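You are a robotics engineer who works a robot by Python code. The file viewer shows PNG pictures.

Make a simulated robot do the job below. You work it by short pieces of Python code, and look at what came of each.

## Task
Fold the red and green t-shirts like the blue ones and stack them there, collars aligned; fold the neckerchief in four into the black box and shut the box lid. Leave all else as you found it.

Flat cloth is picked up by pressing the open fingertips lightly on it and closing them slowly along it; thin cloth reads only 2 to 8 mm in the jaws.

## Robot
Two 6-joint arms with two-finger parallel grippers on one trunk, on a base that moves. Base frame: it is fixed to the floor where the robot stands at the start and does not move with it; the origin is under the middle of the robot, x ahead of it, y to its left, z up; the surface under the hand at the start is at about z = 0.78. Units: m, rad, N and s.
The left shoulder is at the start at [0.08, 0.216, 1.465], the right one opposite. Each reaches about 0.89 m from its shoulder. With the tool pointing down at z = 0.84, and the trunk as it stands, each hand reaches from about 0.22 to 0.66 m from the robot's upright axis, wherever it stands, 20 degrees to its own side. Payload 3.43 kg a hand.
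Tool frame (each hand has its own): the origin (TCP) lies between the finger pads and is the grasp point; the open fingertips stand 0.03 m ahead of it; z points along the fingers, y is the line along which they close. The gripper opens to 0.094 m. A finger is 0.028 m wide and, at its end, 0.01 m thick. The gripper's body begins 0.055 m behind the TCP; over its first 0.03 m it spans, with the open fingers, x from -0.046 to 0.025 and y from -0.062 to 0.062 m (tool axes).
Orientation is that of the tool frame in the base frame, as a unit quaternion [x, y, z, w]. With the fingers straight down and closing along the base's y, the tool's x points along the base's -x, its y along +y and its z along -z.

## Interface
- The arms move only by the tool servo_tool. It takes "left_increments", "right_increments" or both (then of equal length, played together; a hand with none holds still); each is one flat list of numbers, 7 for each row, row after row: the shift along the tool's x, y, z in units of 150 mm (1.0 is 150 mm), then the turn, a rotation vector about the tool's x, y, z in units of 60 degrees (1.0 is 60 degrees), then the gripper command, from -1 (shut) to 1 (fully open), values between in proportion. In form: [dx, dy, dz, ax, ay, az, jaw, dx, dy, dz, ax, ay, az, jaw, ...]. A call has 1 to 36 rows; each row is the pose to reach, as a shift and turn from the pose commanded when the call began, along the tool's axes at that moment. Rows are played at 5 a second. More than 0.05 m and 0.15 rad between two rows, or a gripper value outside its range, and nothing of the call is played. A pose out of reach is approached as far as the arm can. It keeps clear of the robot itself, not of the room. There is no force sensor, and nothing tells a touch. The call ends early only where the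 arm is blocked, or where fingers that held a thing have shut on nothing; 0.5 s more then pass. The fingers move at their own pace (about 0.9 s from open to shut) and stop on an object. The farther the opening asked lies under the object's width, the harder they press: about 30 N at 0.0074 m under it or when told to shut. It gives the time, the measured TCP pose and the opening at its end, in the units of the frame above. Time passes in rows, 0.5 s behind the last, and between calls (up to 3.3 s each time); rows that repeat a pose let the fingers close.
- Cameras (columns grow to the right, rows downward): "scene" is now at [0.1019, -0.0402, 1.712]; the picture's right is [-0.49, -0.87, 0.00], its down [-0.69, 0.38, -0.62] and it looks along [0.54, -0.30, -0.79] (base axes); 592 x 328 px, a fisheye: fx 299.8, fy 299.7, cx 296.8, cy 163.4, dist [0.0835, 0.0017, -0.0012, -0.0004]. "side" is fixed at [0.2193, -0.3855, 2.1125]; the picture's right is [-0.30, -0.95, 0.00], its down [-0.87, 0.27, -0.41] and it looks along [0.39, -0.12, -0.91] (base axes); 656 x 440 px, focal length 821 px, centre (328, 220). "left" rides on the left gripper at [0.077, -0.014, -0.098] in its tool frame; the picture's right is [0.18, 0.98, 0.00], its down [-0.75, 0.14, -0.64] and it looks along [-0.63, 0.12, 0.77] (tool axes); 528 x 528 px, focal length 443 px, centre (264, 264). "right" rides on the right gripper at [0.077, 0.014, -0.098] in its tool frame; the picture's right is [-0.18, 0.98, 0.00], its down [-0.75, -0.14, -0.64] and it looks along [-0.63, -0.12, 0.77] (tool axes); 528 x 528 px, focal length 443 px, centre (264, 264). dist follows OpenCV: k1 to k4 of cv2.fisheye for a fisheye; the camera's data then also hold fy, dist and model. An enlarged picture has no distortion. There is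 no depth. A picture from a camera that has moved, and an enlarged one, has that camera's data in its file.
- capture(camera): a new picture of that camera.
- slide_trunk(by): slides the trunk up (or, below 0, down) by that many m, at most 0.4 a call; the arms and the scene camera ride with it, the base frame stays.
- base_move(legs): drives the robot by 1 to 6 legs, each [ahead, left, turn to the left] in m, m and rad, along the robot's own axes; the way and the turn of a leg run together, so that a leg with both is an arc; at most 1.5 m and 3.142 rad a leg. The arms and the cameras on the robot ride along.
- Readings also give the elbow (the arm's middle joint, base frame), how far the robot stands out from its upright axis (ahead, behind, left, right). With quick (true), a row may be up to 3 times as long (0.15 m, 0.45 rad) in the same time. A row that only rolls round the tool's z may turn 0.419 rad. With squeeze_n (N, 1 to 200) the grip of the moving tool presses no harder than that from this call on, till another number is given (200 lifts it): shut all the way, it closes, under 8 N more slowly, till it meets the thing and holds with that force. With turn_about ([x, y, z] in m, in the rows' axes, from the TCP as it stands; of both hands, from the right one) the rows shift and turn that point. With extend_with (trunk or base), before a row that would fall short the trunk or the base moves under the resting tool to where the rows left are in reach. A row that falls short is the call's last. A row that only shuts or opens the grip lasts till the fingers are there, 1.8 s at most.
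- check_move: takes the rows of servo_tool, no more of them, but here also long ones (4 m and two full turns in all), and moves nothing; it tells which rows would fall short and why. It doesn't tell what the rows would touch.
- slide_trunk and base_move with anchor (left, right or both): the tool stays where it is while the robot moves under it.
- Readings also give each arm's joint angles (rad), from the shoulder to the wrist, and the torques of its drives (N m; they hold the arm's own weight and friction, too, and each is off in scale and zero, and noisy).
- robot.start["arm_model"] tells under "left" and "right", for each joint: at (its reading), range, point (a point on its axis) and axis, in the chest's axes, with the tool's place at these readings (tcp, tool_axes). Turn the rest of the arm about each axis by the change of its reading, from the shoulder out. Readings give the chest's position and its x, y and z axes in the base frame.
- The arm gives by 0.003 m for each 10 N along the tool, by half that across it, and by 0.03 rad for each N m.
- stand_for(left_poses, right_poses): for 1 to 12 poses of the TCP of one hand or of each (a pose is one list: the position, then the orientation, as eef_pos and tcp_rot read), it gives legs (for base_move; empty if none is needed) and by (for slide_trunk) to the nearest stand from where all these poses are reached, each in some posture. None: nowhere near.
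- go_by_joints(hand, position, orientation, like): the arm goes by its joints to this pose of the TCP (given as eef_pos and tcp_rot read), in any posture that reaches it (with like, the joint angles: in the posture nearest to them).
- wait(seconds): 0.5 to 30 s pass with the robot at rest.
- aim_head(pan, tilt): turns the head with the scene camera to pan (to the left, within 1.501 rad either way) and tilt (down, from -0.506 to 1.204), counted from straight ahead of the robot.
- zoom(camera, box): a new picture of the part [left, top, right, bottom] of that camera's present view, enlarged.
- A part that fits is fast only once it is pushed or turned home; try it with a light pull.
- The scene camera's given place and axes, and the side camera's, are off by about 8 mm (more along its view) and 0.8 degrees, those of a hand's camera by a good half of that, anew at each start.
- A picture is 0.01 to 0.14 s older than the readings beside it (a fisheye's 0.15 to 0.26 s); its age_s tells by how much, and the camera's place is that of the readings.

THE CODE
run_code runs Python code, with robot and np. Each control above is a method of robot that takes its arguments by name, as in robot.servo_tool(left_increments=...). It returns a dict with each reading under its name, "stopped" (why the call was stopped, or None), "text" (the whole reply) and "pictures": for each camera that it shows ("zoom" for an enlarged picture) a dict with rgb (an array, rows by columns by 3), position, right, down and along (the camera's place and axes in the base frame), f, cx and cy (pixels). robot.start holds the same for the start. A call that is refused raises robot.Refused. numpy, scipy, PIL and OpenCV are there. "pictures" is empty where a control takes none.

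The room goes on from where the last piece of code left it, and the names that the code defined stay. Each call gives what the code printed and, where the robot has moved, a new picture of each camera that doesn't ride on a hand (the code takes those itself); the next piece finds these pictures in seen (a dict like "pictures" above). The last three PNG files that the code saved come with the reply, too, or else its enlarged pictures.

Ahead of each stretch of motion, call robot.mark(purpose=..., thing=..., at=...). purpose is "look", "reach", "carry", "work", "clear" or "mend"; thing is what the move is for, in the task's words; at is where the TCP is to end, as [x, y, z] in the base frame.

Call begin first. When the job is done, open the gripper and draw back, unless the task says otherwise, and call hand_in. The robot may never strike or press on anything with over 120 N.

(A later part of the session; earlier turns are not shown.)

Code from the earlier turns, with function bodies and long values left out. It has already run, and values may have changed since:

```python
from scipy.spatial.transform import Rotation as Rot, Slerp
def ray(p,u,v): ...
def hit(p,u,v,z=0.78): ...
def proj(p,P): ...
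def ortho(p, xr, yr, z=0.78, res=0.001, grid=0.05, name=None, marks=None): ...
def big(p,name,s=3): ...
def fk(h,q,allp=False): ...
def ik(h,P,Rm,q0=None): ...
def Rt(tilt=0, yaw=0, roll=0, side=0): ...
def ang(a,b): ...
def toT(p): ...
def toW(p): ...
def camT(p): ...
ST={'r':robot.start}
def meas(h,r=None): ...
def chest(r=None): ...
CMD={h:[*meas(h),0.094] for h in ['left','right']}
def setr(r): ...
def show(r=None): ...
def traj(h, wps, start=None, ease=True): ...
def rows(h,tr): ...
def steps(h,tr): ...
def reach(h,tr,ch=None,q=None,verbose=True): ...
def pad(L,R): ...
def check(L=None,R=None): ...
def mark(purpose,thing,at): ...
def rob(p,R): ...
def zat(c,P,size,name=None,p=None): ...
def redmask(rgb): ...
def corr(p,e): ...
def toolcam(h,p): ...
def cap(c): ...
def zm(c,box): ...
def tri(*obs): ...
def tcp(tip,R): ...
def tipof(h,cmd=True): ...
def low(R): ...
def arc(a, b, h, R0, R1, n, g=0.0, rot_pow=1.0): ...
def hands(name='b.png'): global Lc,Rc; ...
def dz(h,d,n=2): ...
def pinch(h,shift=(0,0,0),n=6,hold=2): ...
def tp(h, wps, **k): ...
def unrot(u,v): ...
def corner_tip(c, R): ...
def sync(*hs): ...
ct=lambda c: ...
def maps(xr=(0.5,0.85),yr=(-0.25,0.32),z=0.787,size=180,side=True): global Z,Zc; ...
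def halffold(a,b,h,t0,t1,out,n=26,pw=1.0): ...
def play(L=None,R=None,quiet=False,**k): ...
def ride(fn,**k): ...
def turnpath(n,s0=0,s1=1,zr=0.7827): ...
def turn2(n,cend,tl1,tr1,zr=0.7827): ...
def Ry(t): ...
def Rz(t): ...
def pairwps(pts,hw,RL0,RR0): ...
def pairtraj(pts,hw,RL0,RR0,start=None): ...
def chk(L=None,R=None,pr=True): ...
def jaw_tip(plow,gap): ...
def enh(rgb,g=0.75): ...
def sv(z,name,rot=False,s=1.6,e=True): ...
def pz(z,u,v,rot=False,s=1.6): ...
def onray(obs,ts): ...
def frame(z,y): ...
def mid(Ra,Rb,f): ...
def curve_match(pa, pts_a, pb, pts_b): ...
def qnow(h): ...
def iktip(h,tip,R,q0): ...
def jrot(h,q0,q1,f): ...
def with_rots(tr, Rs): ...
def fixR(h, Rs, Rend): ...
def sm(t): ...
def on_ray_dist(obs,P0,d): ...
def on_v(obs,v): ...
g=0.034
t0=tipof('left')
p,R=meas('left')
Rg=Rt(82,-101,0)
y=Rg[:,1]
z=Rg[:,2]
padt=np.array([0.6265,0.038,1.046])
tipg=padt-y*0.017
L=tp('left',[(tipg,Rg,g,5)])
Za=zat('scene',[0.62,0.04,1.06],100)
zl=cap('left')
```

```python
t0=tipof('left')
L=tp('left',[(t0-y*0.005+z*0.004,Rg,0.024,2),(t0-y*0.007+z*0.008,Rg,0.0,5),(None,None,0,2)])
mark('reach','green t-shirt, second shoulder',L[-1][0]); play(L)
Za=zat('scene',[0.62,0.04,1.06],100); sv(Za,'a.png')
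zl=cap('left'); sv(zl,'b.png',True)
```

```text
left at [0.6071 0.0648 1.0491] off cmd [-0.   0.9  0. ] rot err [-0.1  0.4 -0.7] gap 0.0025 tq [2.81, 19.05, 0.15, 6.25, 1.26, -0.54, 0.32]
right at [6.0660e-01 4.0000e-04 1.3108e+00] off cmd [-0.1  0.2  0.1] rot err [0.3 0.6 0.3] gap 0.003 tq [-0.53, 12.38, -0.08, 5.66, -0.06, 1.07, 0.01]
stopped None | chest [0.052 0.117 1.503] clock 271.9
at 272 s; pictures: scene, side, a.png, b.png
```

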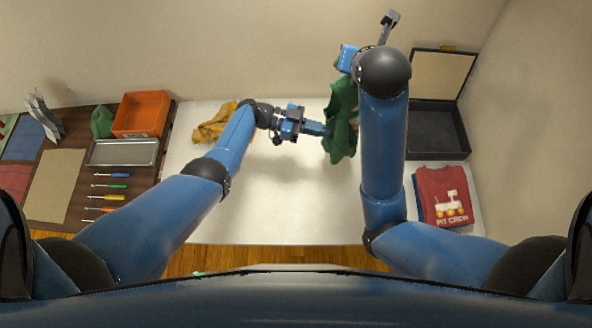

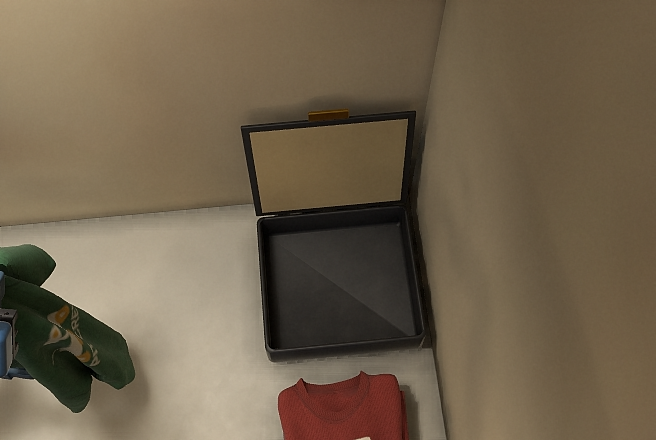

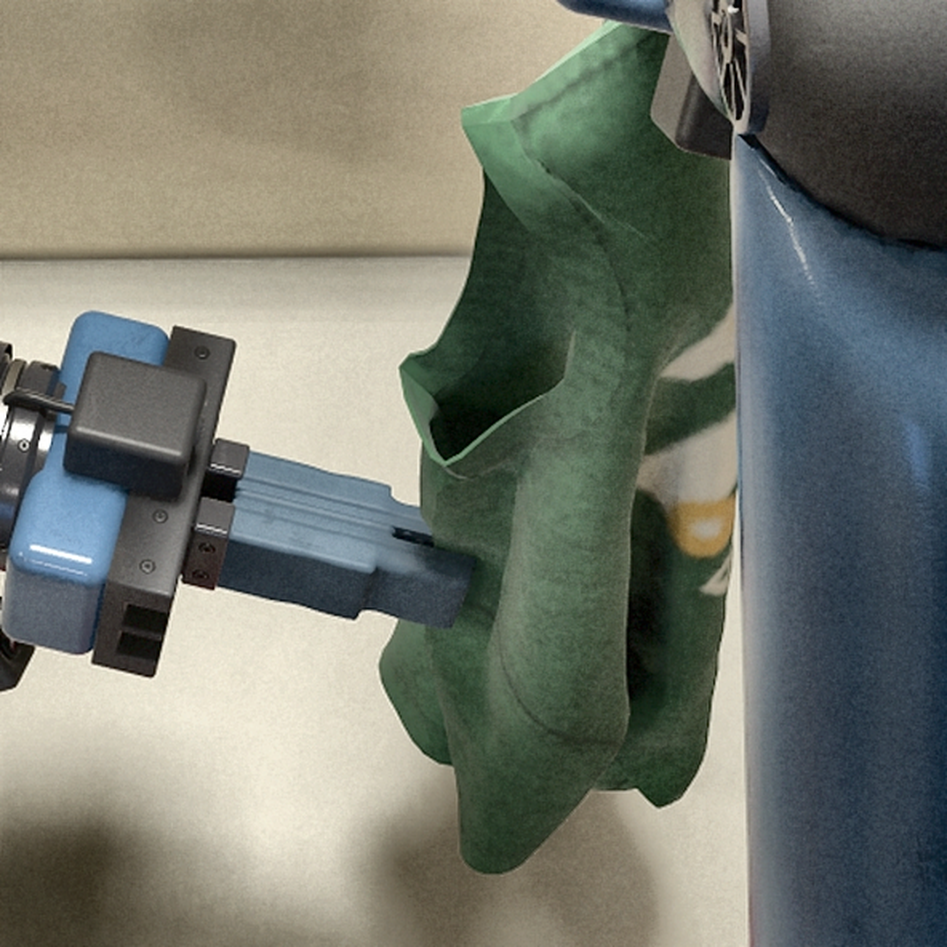

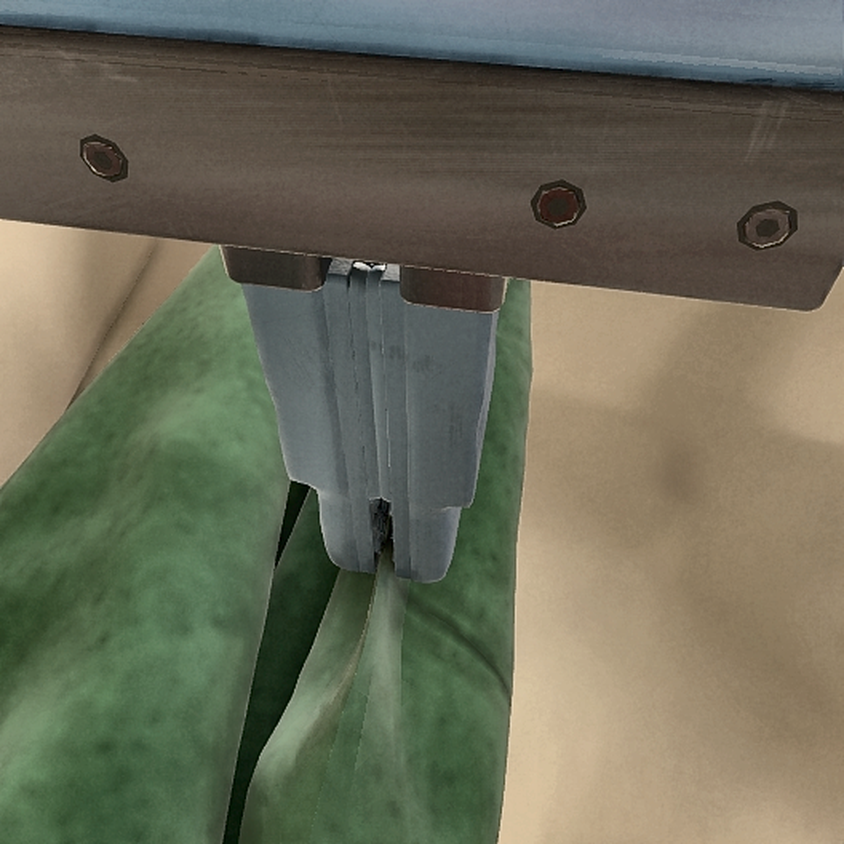

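```python
tl,tr_=tipof('left'),tipof('right'); RL0,RR0=CMD['left'][1].copy(),CMD['right'][1].copy()
c0=(tl+tr_)/2; d0=(tl-tr_); s0=np.linalg.norm(d0); d0/=s0; print(c0,s0,d0)
c1=np.array([0.70,0.05,1.25]); d1=np.array([0,1.,0]); t1=58
N=20; L=[];R=[]
for i in range(1,N+1):
    f=i/N; f=f*f*(3-2*f)
    rv=np.cross(d0,d1); ang=np.arccos(d0@d1); d=Rot.from_rotvec(rv/np.linalg.norm(rv)*ang*f).apply(d0)
    c=c0+(c1-c0)*f+np.array([0,0,0.02])*np.sin(np.pi*f); s=s0+(0.248-s0)*f-0.015*np.sin(np.pi*f)
    Rl=mid(RL0,Ry(t1)@Rt(0,-90),f); Rr=Ry(52+(t1-52)*f)@Rt(0,168-78*f)
    L.append((tcp(c+d*s/2,Rl),Rl,0)); R.append((tcp(c-d*s/2,Rr),Rr,0))
chk(L,R)
for i in (4,9,14,19): print(L[i][0].round(3),R[i][0].round(3))
```

```text
[0.61592664 0.01751072 1.16855832] 0.25142695449660496 [-0.11532027  0.13755171 -0.98375849]
every row is in reach
[0.616 0.094 1.088] [ 0.618 -0.021  1.322]
[0.637 0.142 1.172] [ 0.642 -0.055  1.323]
[0.661 0.169 1.239] [ 0.665 -0.073  1.29 ]
[0.675 0.174 1.266] [ 0.675 -0.074  1.266]
at 272 s; pictures: scene, side
```

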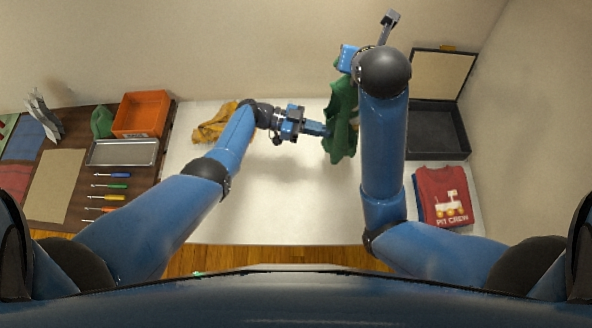

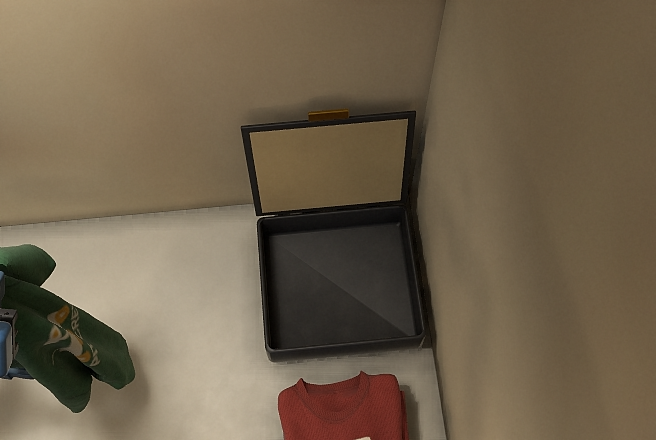

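```python
mark('carry','green t-shirt',L[-1][0]); play(L,R)
Za=zat('scene',[0.70,0.05,1.08],190); sv(Za,'a.png'); hands()
```

```text
left at [0.6765 0.1731 1.2663] off cmd [ 1.9 -0.9  0.4] rot err [-0.   0.5 -0.6] gap 0.0025 tq [2.67, 15.43, -0.11, 7.14, -0.2, 0.75, 0.19]
right at [ 0.6745 -0.0732  1.2651] off cmd [-0.   0.8 -0.8] rot err [-0.   0.4  0.4] gap 0.003 tq [-0.08, 12.5, -0.04, 6.86, 0.1, 1.18, -0.03]
stopped None | chest [0.052 0.117 1.503] clock 276.8
at 278 s; pictures: scene, side, a.png, b.png
```

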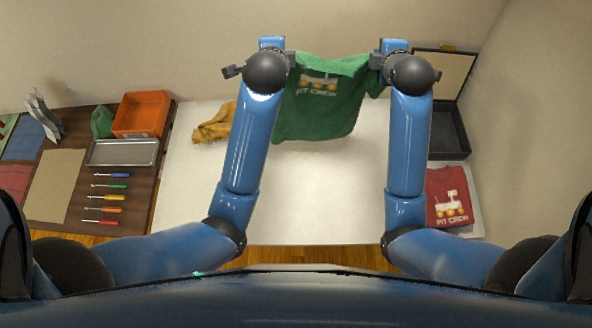

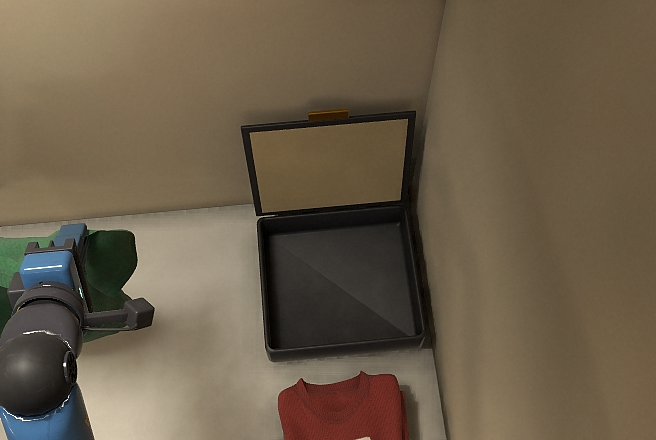

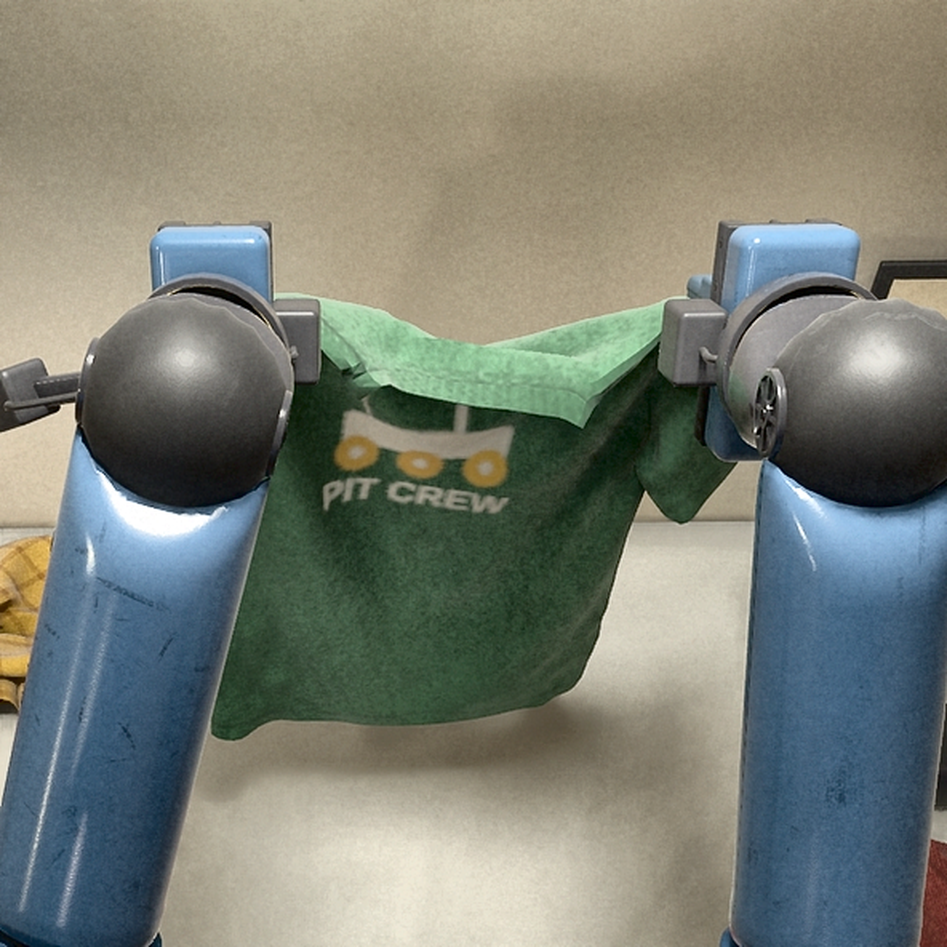

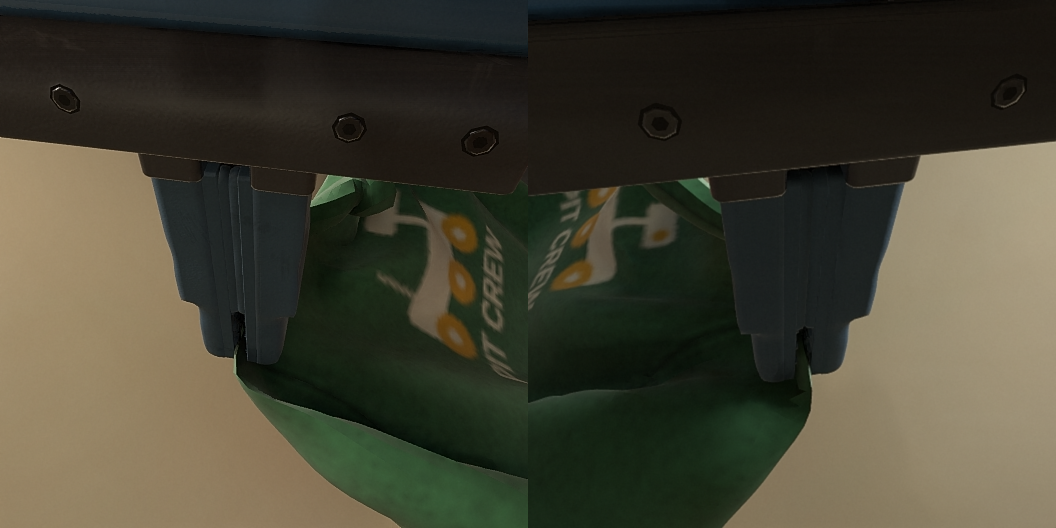

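```python
def two(pts,hw,vc,g=0):
    WL=[];WR=[]
    for (u,z,t,n) in pts:
        WL.append(([u,vc+hw,z],Ry(t)@Rt(0,-90),g,n)); WR.append(([u,vc-hw,z],Ry(t)@Rt(0,90),g,n))
    return tp('left',WL),tp('right',WR)
pts=[(0.875,1.225,64,9),(0.87,1.185,62,3),(0.80,1.10,52,5),(0.68,0.99,46,6),(0.54,0.89,42,7),(0.425,0.845,40,6)]
L,R=two(pts,0.127,0.045); print(len(L)); chk(L,R)
```

```text
36
every row is in reach
at 279 s; pictures: scene, side
```

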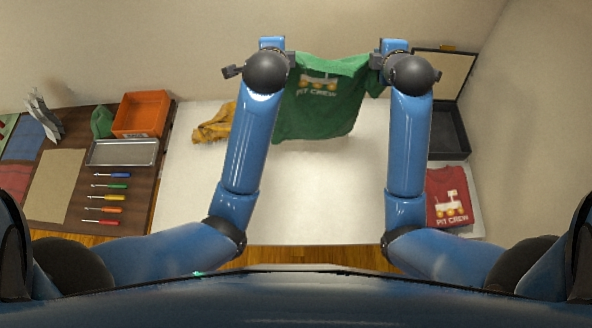

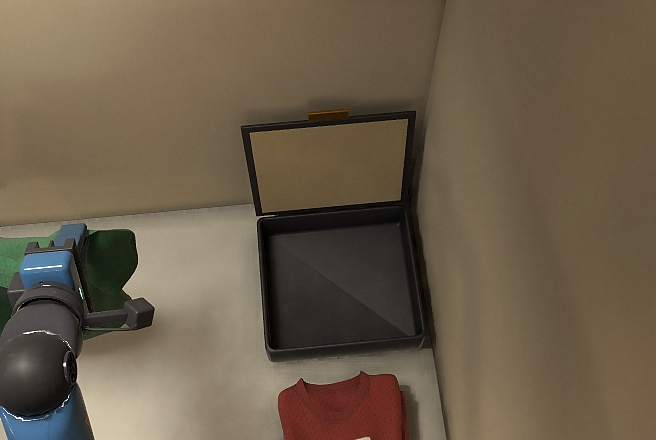

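```python
mark('carry','green t-shirt',L[-1][0]); play(L,R)
Za=zat('scene',[0.62,0.05,0.8],200); sv(Za,'a.png'); hands()
```

```text
left at [0.4055 0.1749 0.8698] off cmd [-0.2  2.9  1.8] rot err [ 0.1  0.3 -0.6] gap 0.0025 tq [2.39, 1.2, 0.06, 7.36, -0.55, -0.03, 0.23]
right at [ 0.4023 -0.0821  0.8695] off cmd [-3.4 -0.1  1.5] rot err [0.1 0.5 0.5] gap 0.003 tq [-0.71, -0.07, -0.13, 7.66, -0.03, 0.7, -0.01]
stopped None | chest [0.052 0.117 1.503] clock 286.7
at 287 s; pictures: scene, side, a.png, b.png
```

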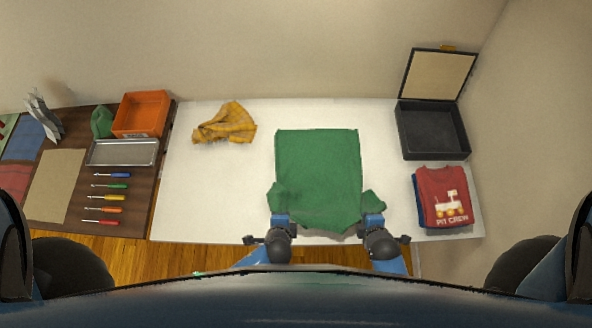

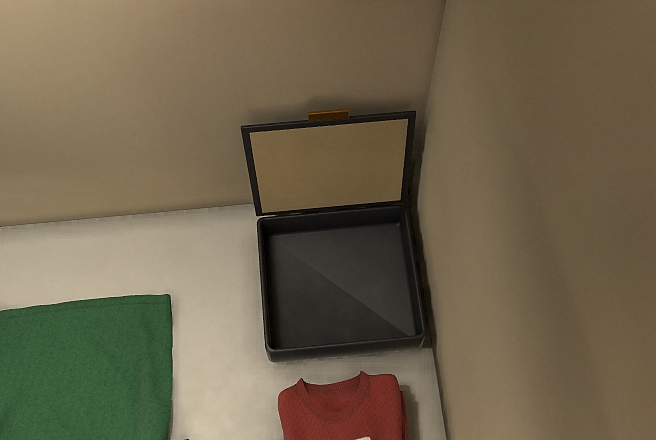

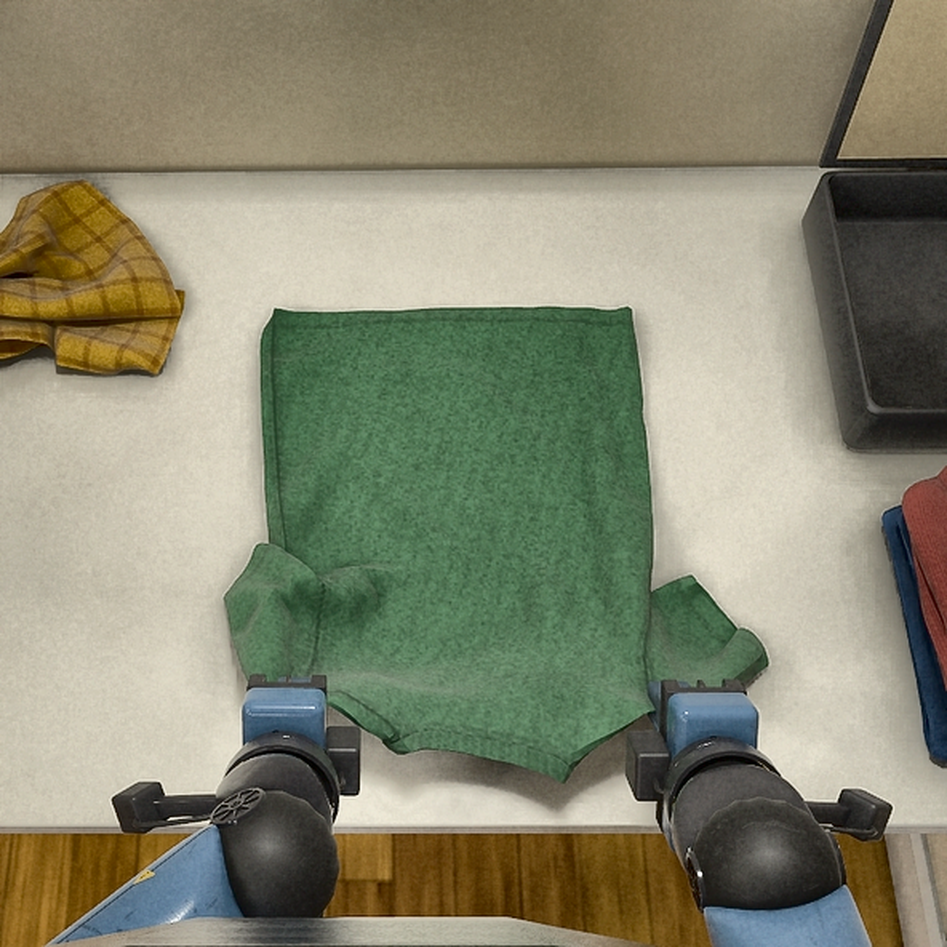

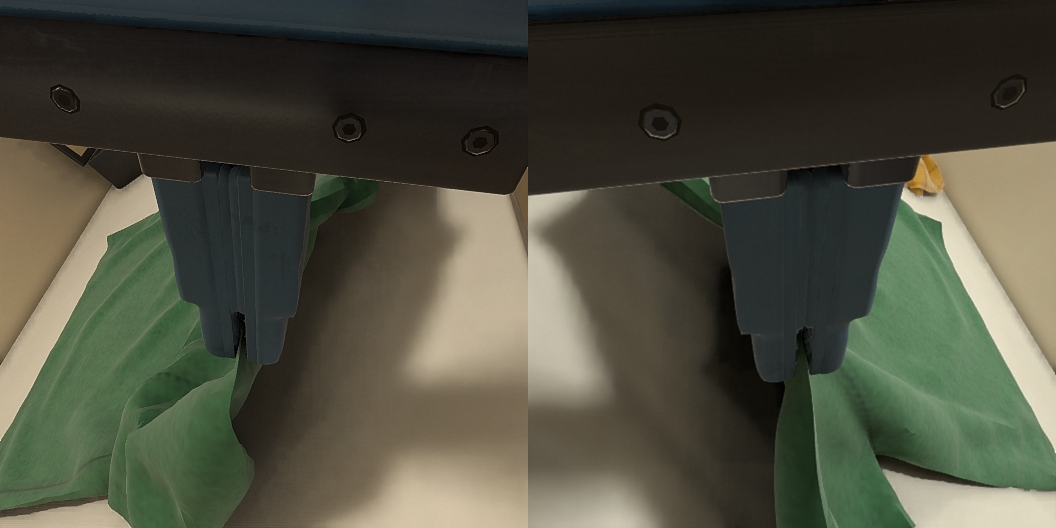

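```python
Zb=zat('scene',[0.42,0.09,0.84],60); sv(Zb,'a.png')
z2=zm('left',[110,260,290,440]); sv(z2,'b.png',True)
maps((0.33,0.88),(-0.25,0.35),0.785,200,False); import shutil; shutil.copy('a.png','c.png'); sv(Zb,'a.png')
```

```text
at 287 s; pictures: b.png, c.png, a.png
```

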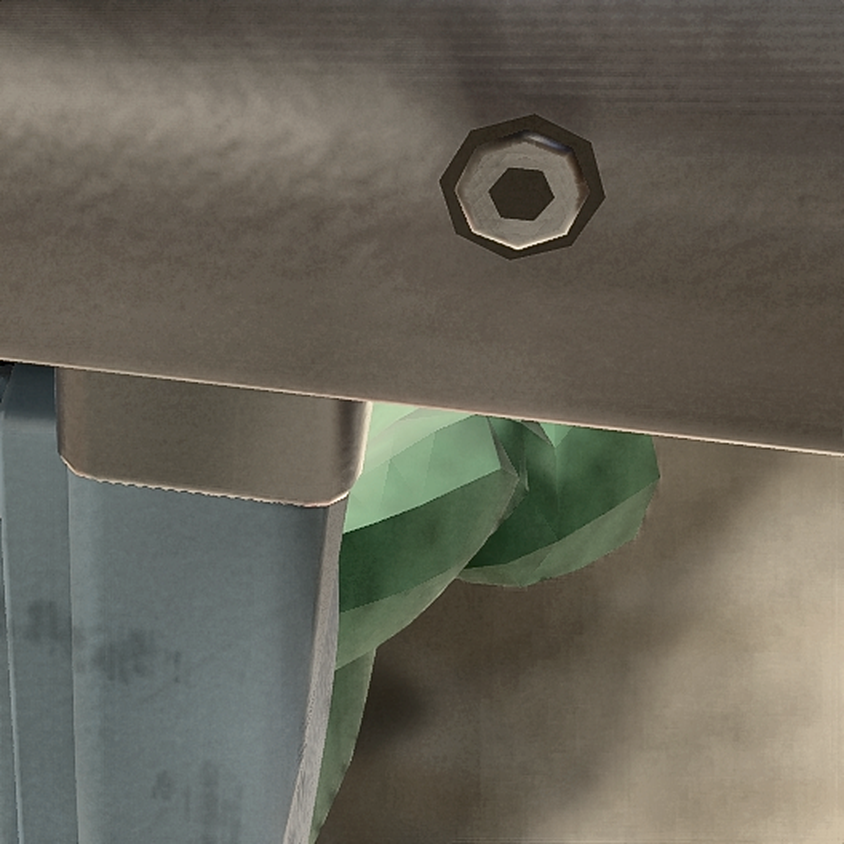

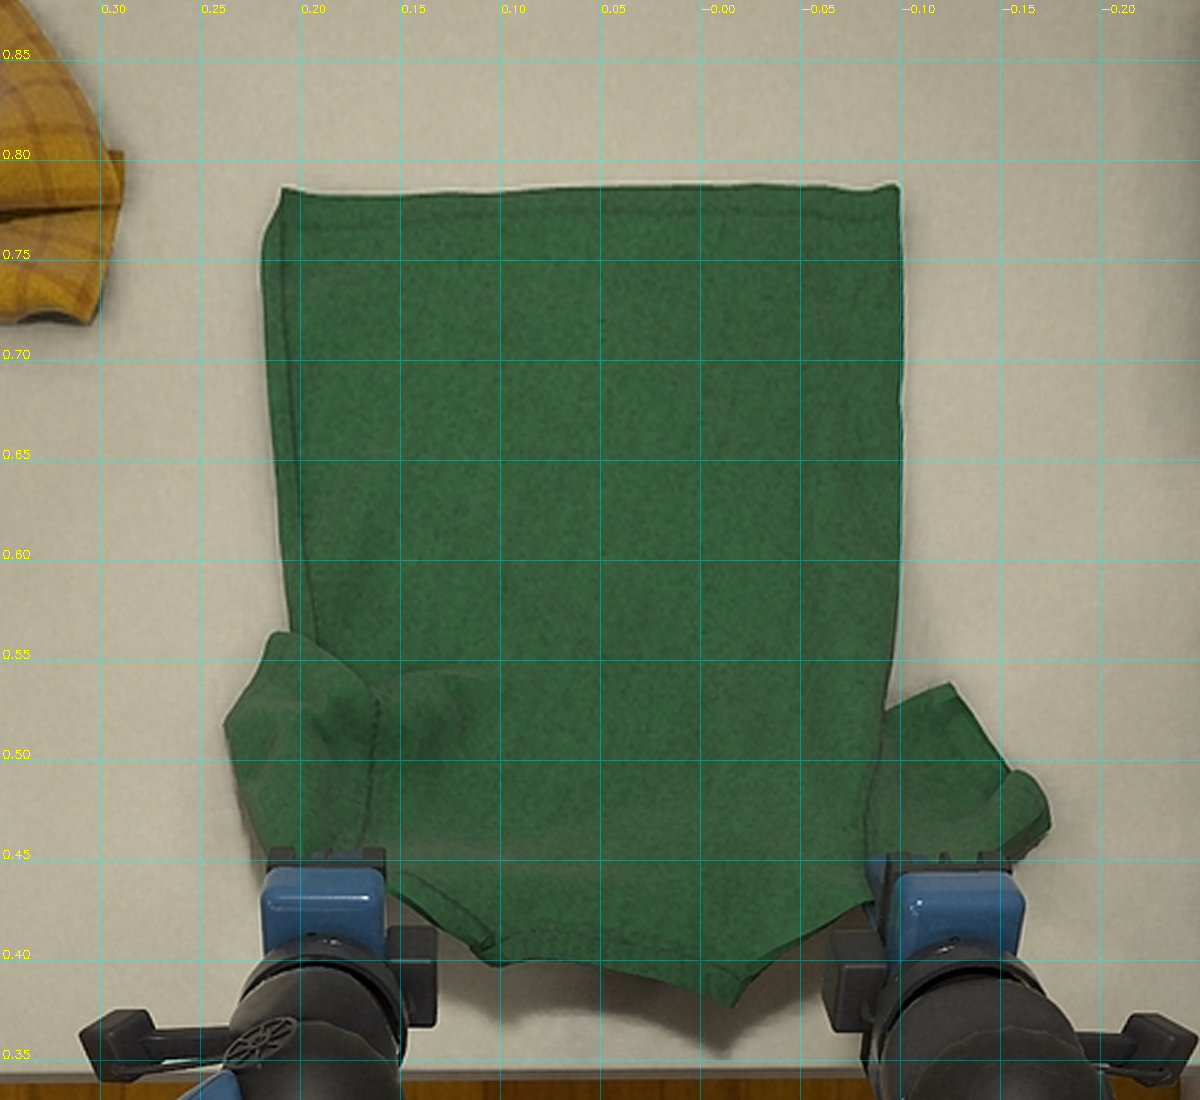

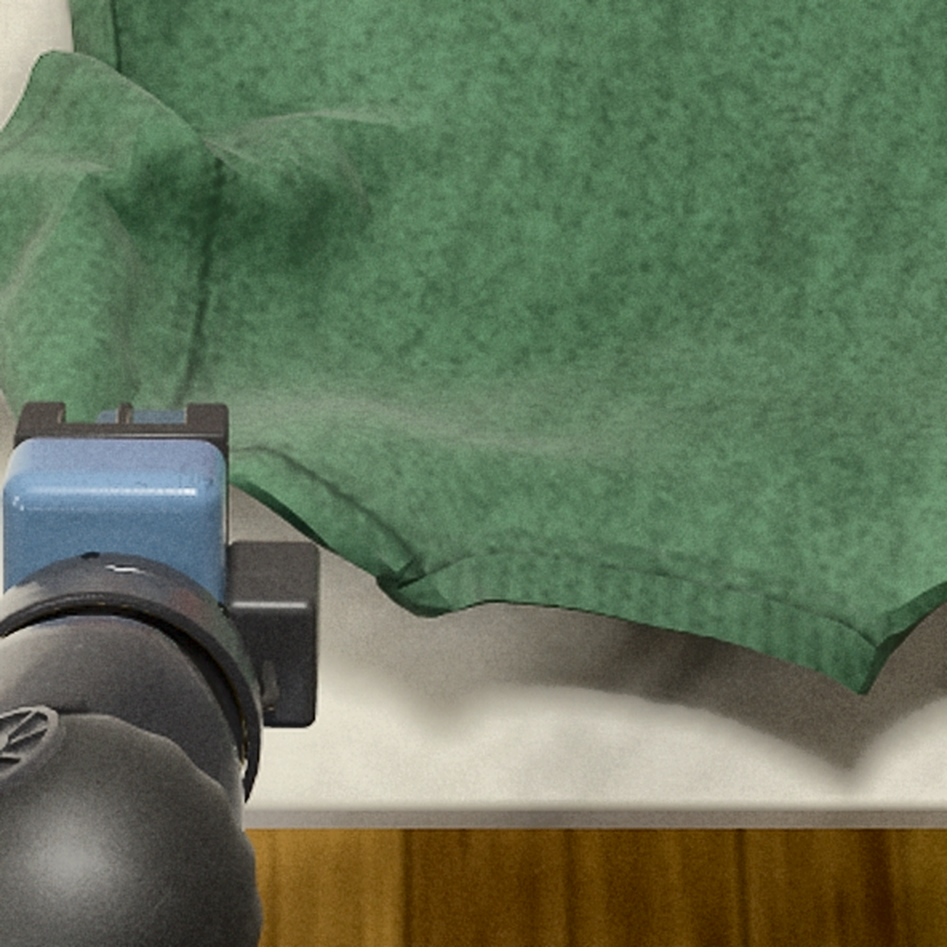

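```python
up=np.array([np.cos(np.radians(42)),0,np.sin(np.radians(42))]); zt=np.array([np.sin(np.radians(42)),0,-np.cos(np.radians(42))])
def rel(h,v,sg):
    Rr=Ry(42)@Rt(0,-90*sg); a=np.array([0.406,v,0.7955]); b=a+up*0.008
    return tp(h,[(a,Rr,0,5),(b,Rr,0.016,2),(b,Rr,0.018,2),(b+np.array([-0.03,0.004*sg,0.006]),Rr,0.02,3),([0.385,v+0.06*sg,0.87],Ry(30)@Rt(0,-90*sg),0.03,5)])
L=rel('left',0.172,1); R=rel('right',-0.082,-1)
if chk(L,R):
    mark('carry','green t-shirt',L[4][0]); play(L[:5],R[:5],quiet=True)
    mark('clear','green t-shirt',L[-1][0]); play(L[5:],R[5:])
    maps((0.30,0.85),(-0.27,0.37),0.785,200,False)
    Za=zat('scene',[0.5,0.05,0.8],170); sv(Za,'b.png')
```

```text
right hand would fall short: row 16, 17 (row 16: the arm would meet the robot's body; short by 0.009 m and 0.017 rad; no clear posture reaches the last pose from here; it does with the base -0.071 m ahead and 0.071 to the left; it does with the tool turned by [-0.192, -0.157, -0.087] rad about the base axes; with extend_with the robot looks for a place from which the rows are in reach)
at 287 s; pictures: scene, side
```

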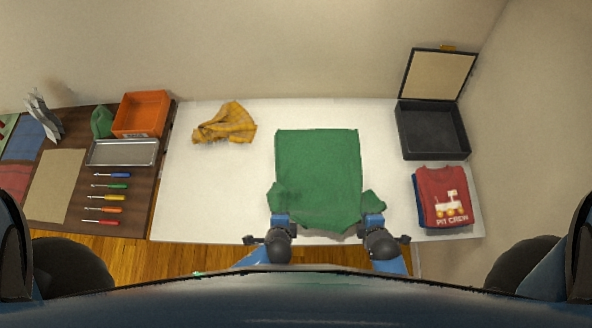

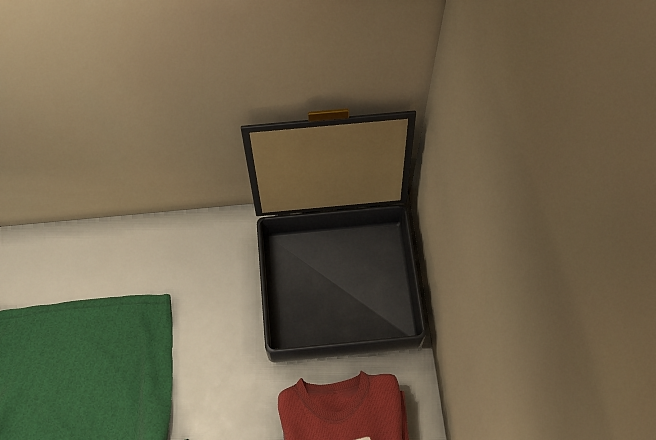

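```python
def rel(h,v,sg):
    Rr=Ry(42)@Rt(0,-90*sg); a=np.array([0.406,v,0.7955]); b=a+up*0.008
    return tp(h,[(a,Rr,0,5),(b,Rr,0.016,2),(b,Rr,0.018,2),(b+np.array([-0.028,0.004*sg,0.006]),Ry(38)@Rt(0,-90*sg),0.02,3),([0.39,v+0.05*sg,0.85],Ry(22)@Rt(0,-65*sg),0.03,4),([0.44,v+0.12*sg,0.885],Ry(10)@Rt(0,-25*sg),0.036,5)])
L=rel('left',0.172,1); R=rel('right',-0.082,-1)
if chk(L,R):
    mark('carry','green t-shirt',L[4][0]); play(L[:5],R[:5],quiet=True)
    mark('clear','green t-shirt',L[-1][0]); play(L[5:],R[5:])
    maps((0.30,0.85),(-0.27,0.37),0.785,200,False)
    Za=zat('scene',[0.5,0.05,0.8],170); sv(Za,'b.png'); hands('c.png')
```

```text
every row is in reach
left at [0.4349 0.2946 0.9167] off cmd [0.1 2.6 2.2] rot err [-0.   0.2 -0.5] gap 0.0365 tq [1.77, 4.47, 0.24, 6.87, -0.05, 0.06, 0.15]
right at [ 0.4325 -0.2019  0.916 ] off cmd [-2.2  0.1  1.5] rot err [0.3 0.3 0.2] gap 0.0345 tq [-0.62, 5.03, -0.08, 7.97, 0.13, 0.27, -0.04]
stopped None | chest [0.051 0.118 1.503] clock 293.3
at 293 s; pictures: scene, side, a.png, b.png, c.png
```

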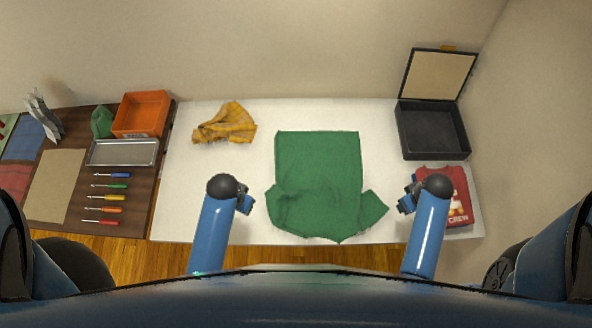

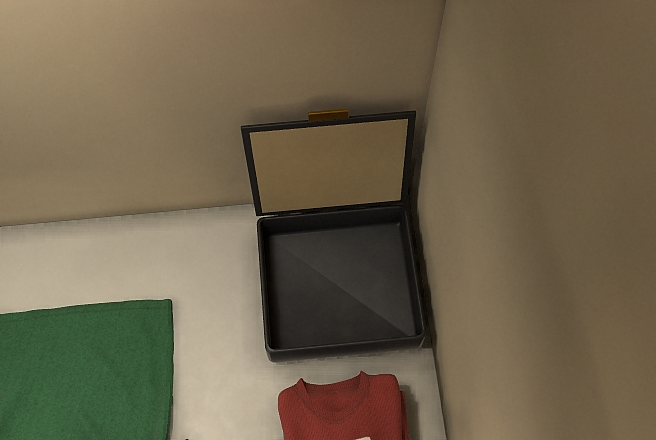

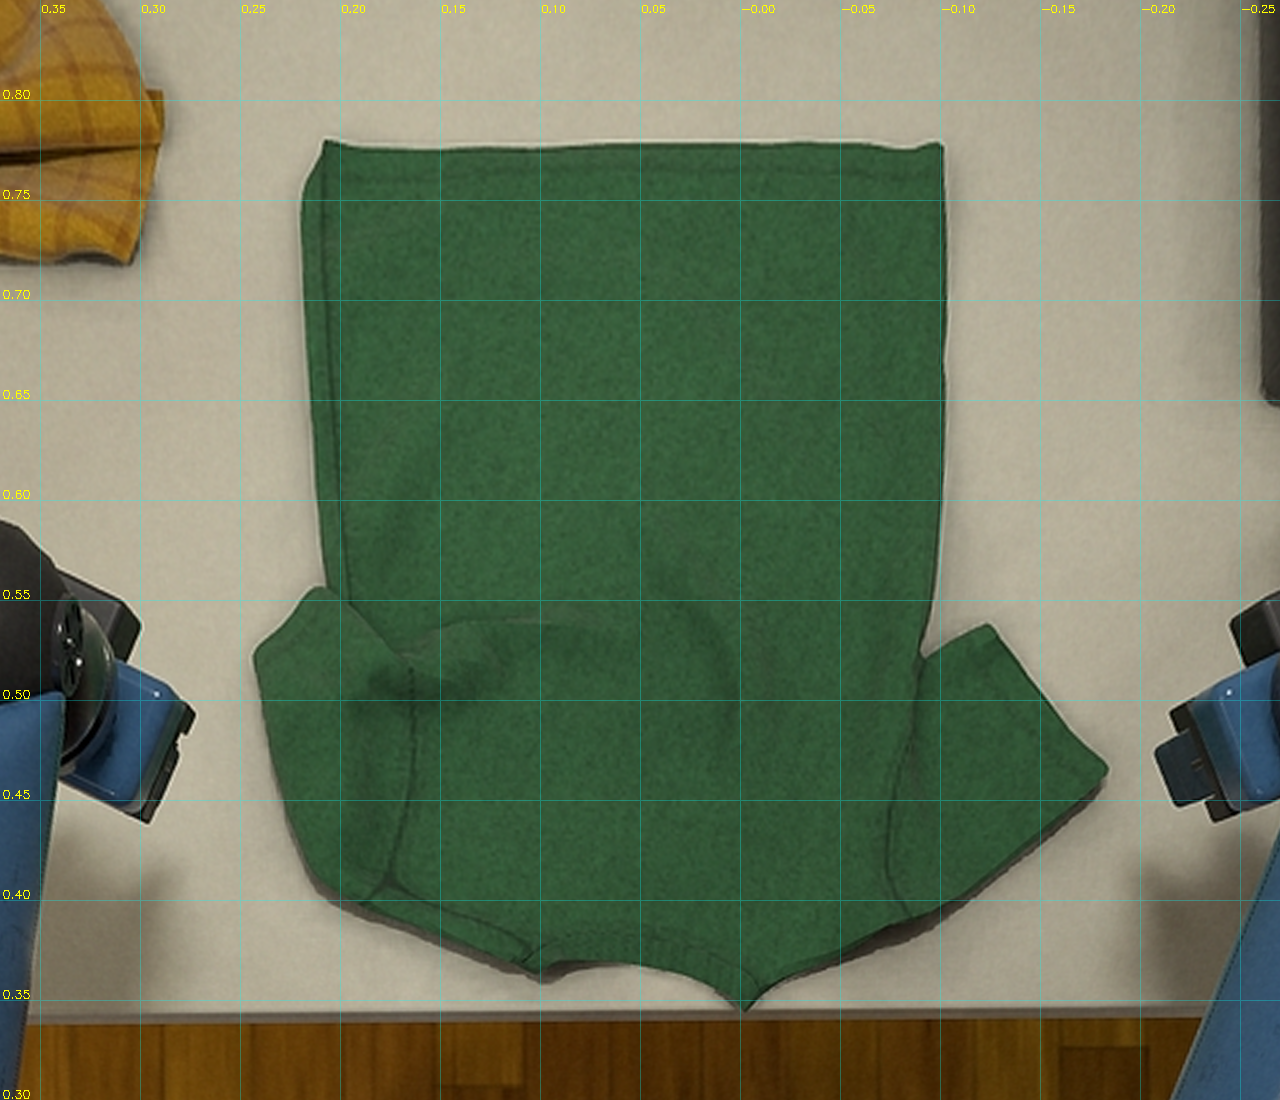

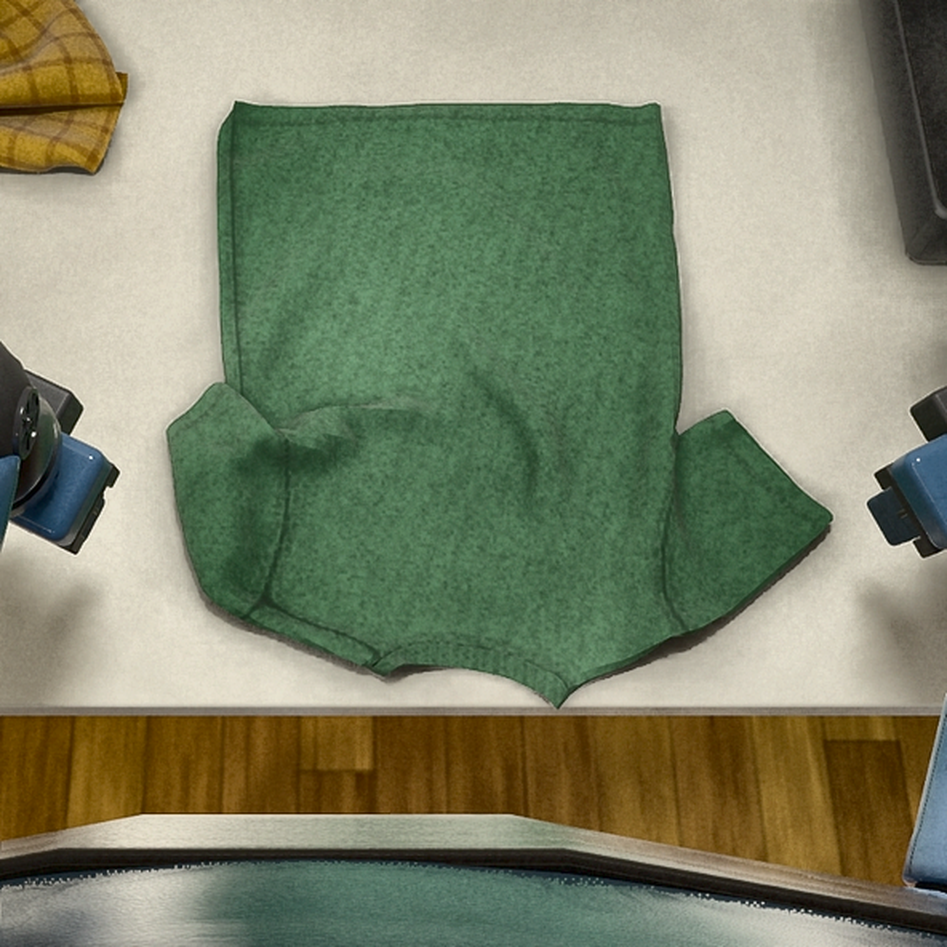

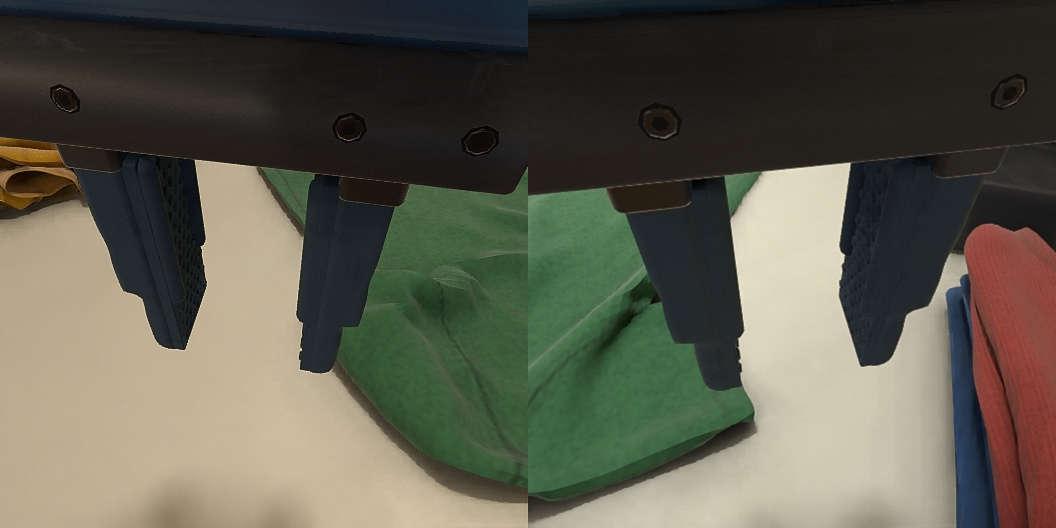

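```python
Zl=zat('scene',[0.50,0.19,0.79],60); sv(Zl,'a.png')
Zr=zat('scene',[0.48,-0.12,0.79],60); sv(Zr,'b.png')
z2=zm('left',[0,20,260,280]); sv(z2,'c.png',True)
```

```text
at 293 s; pictures: a.png, b.png, c.png
```

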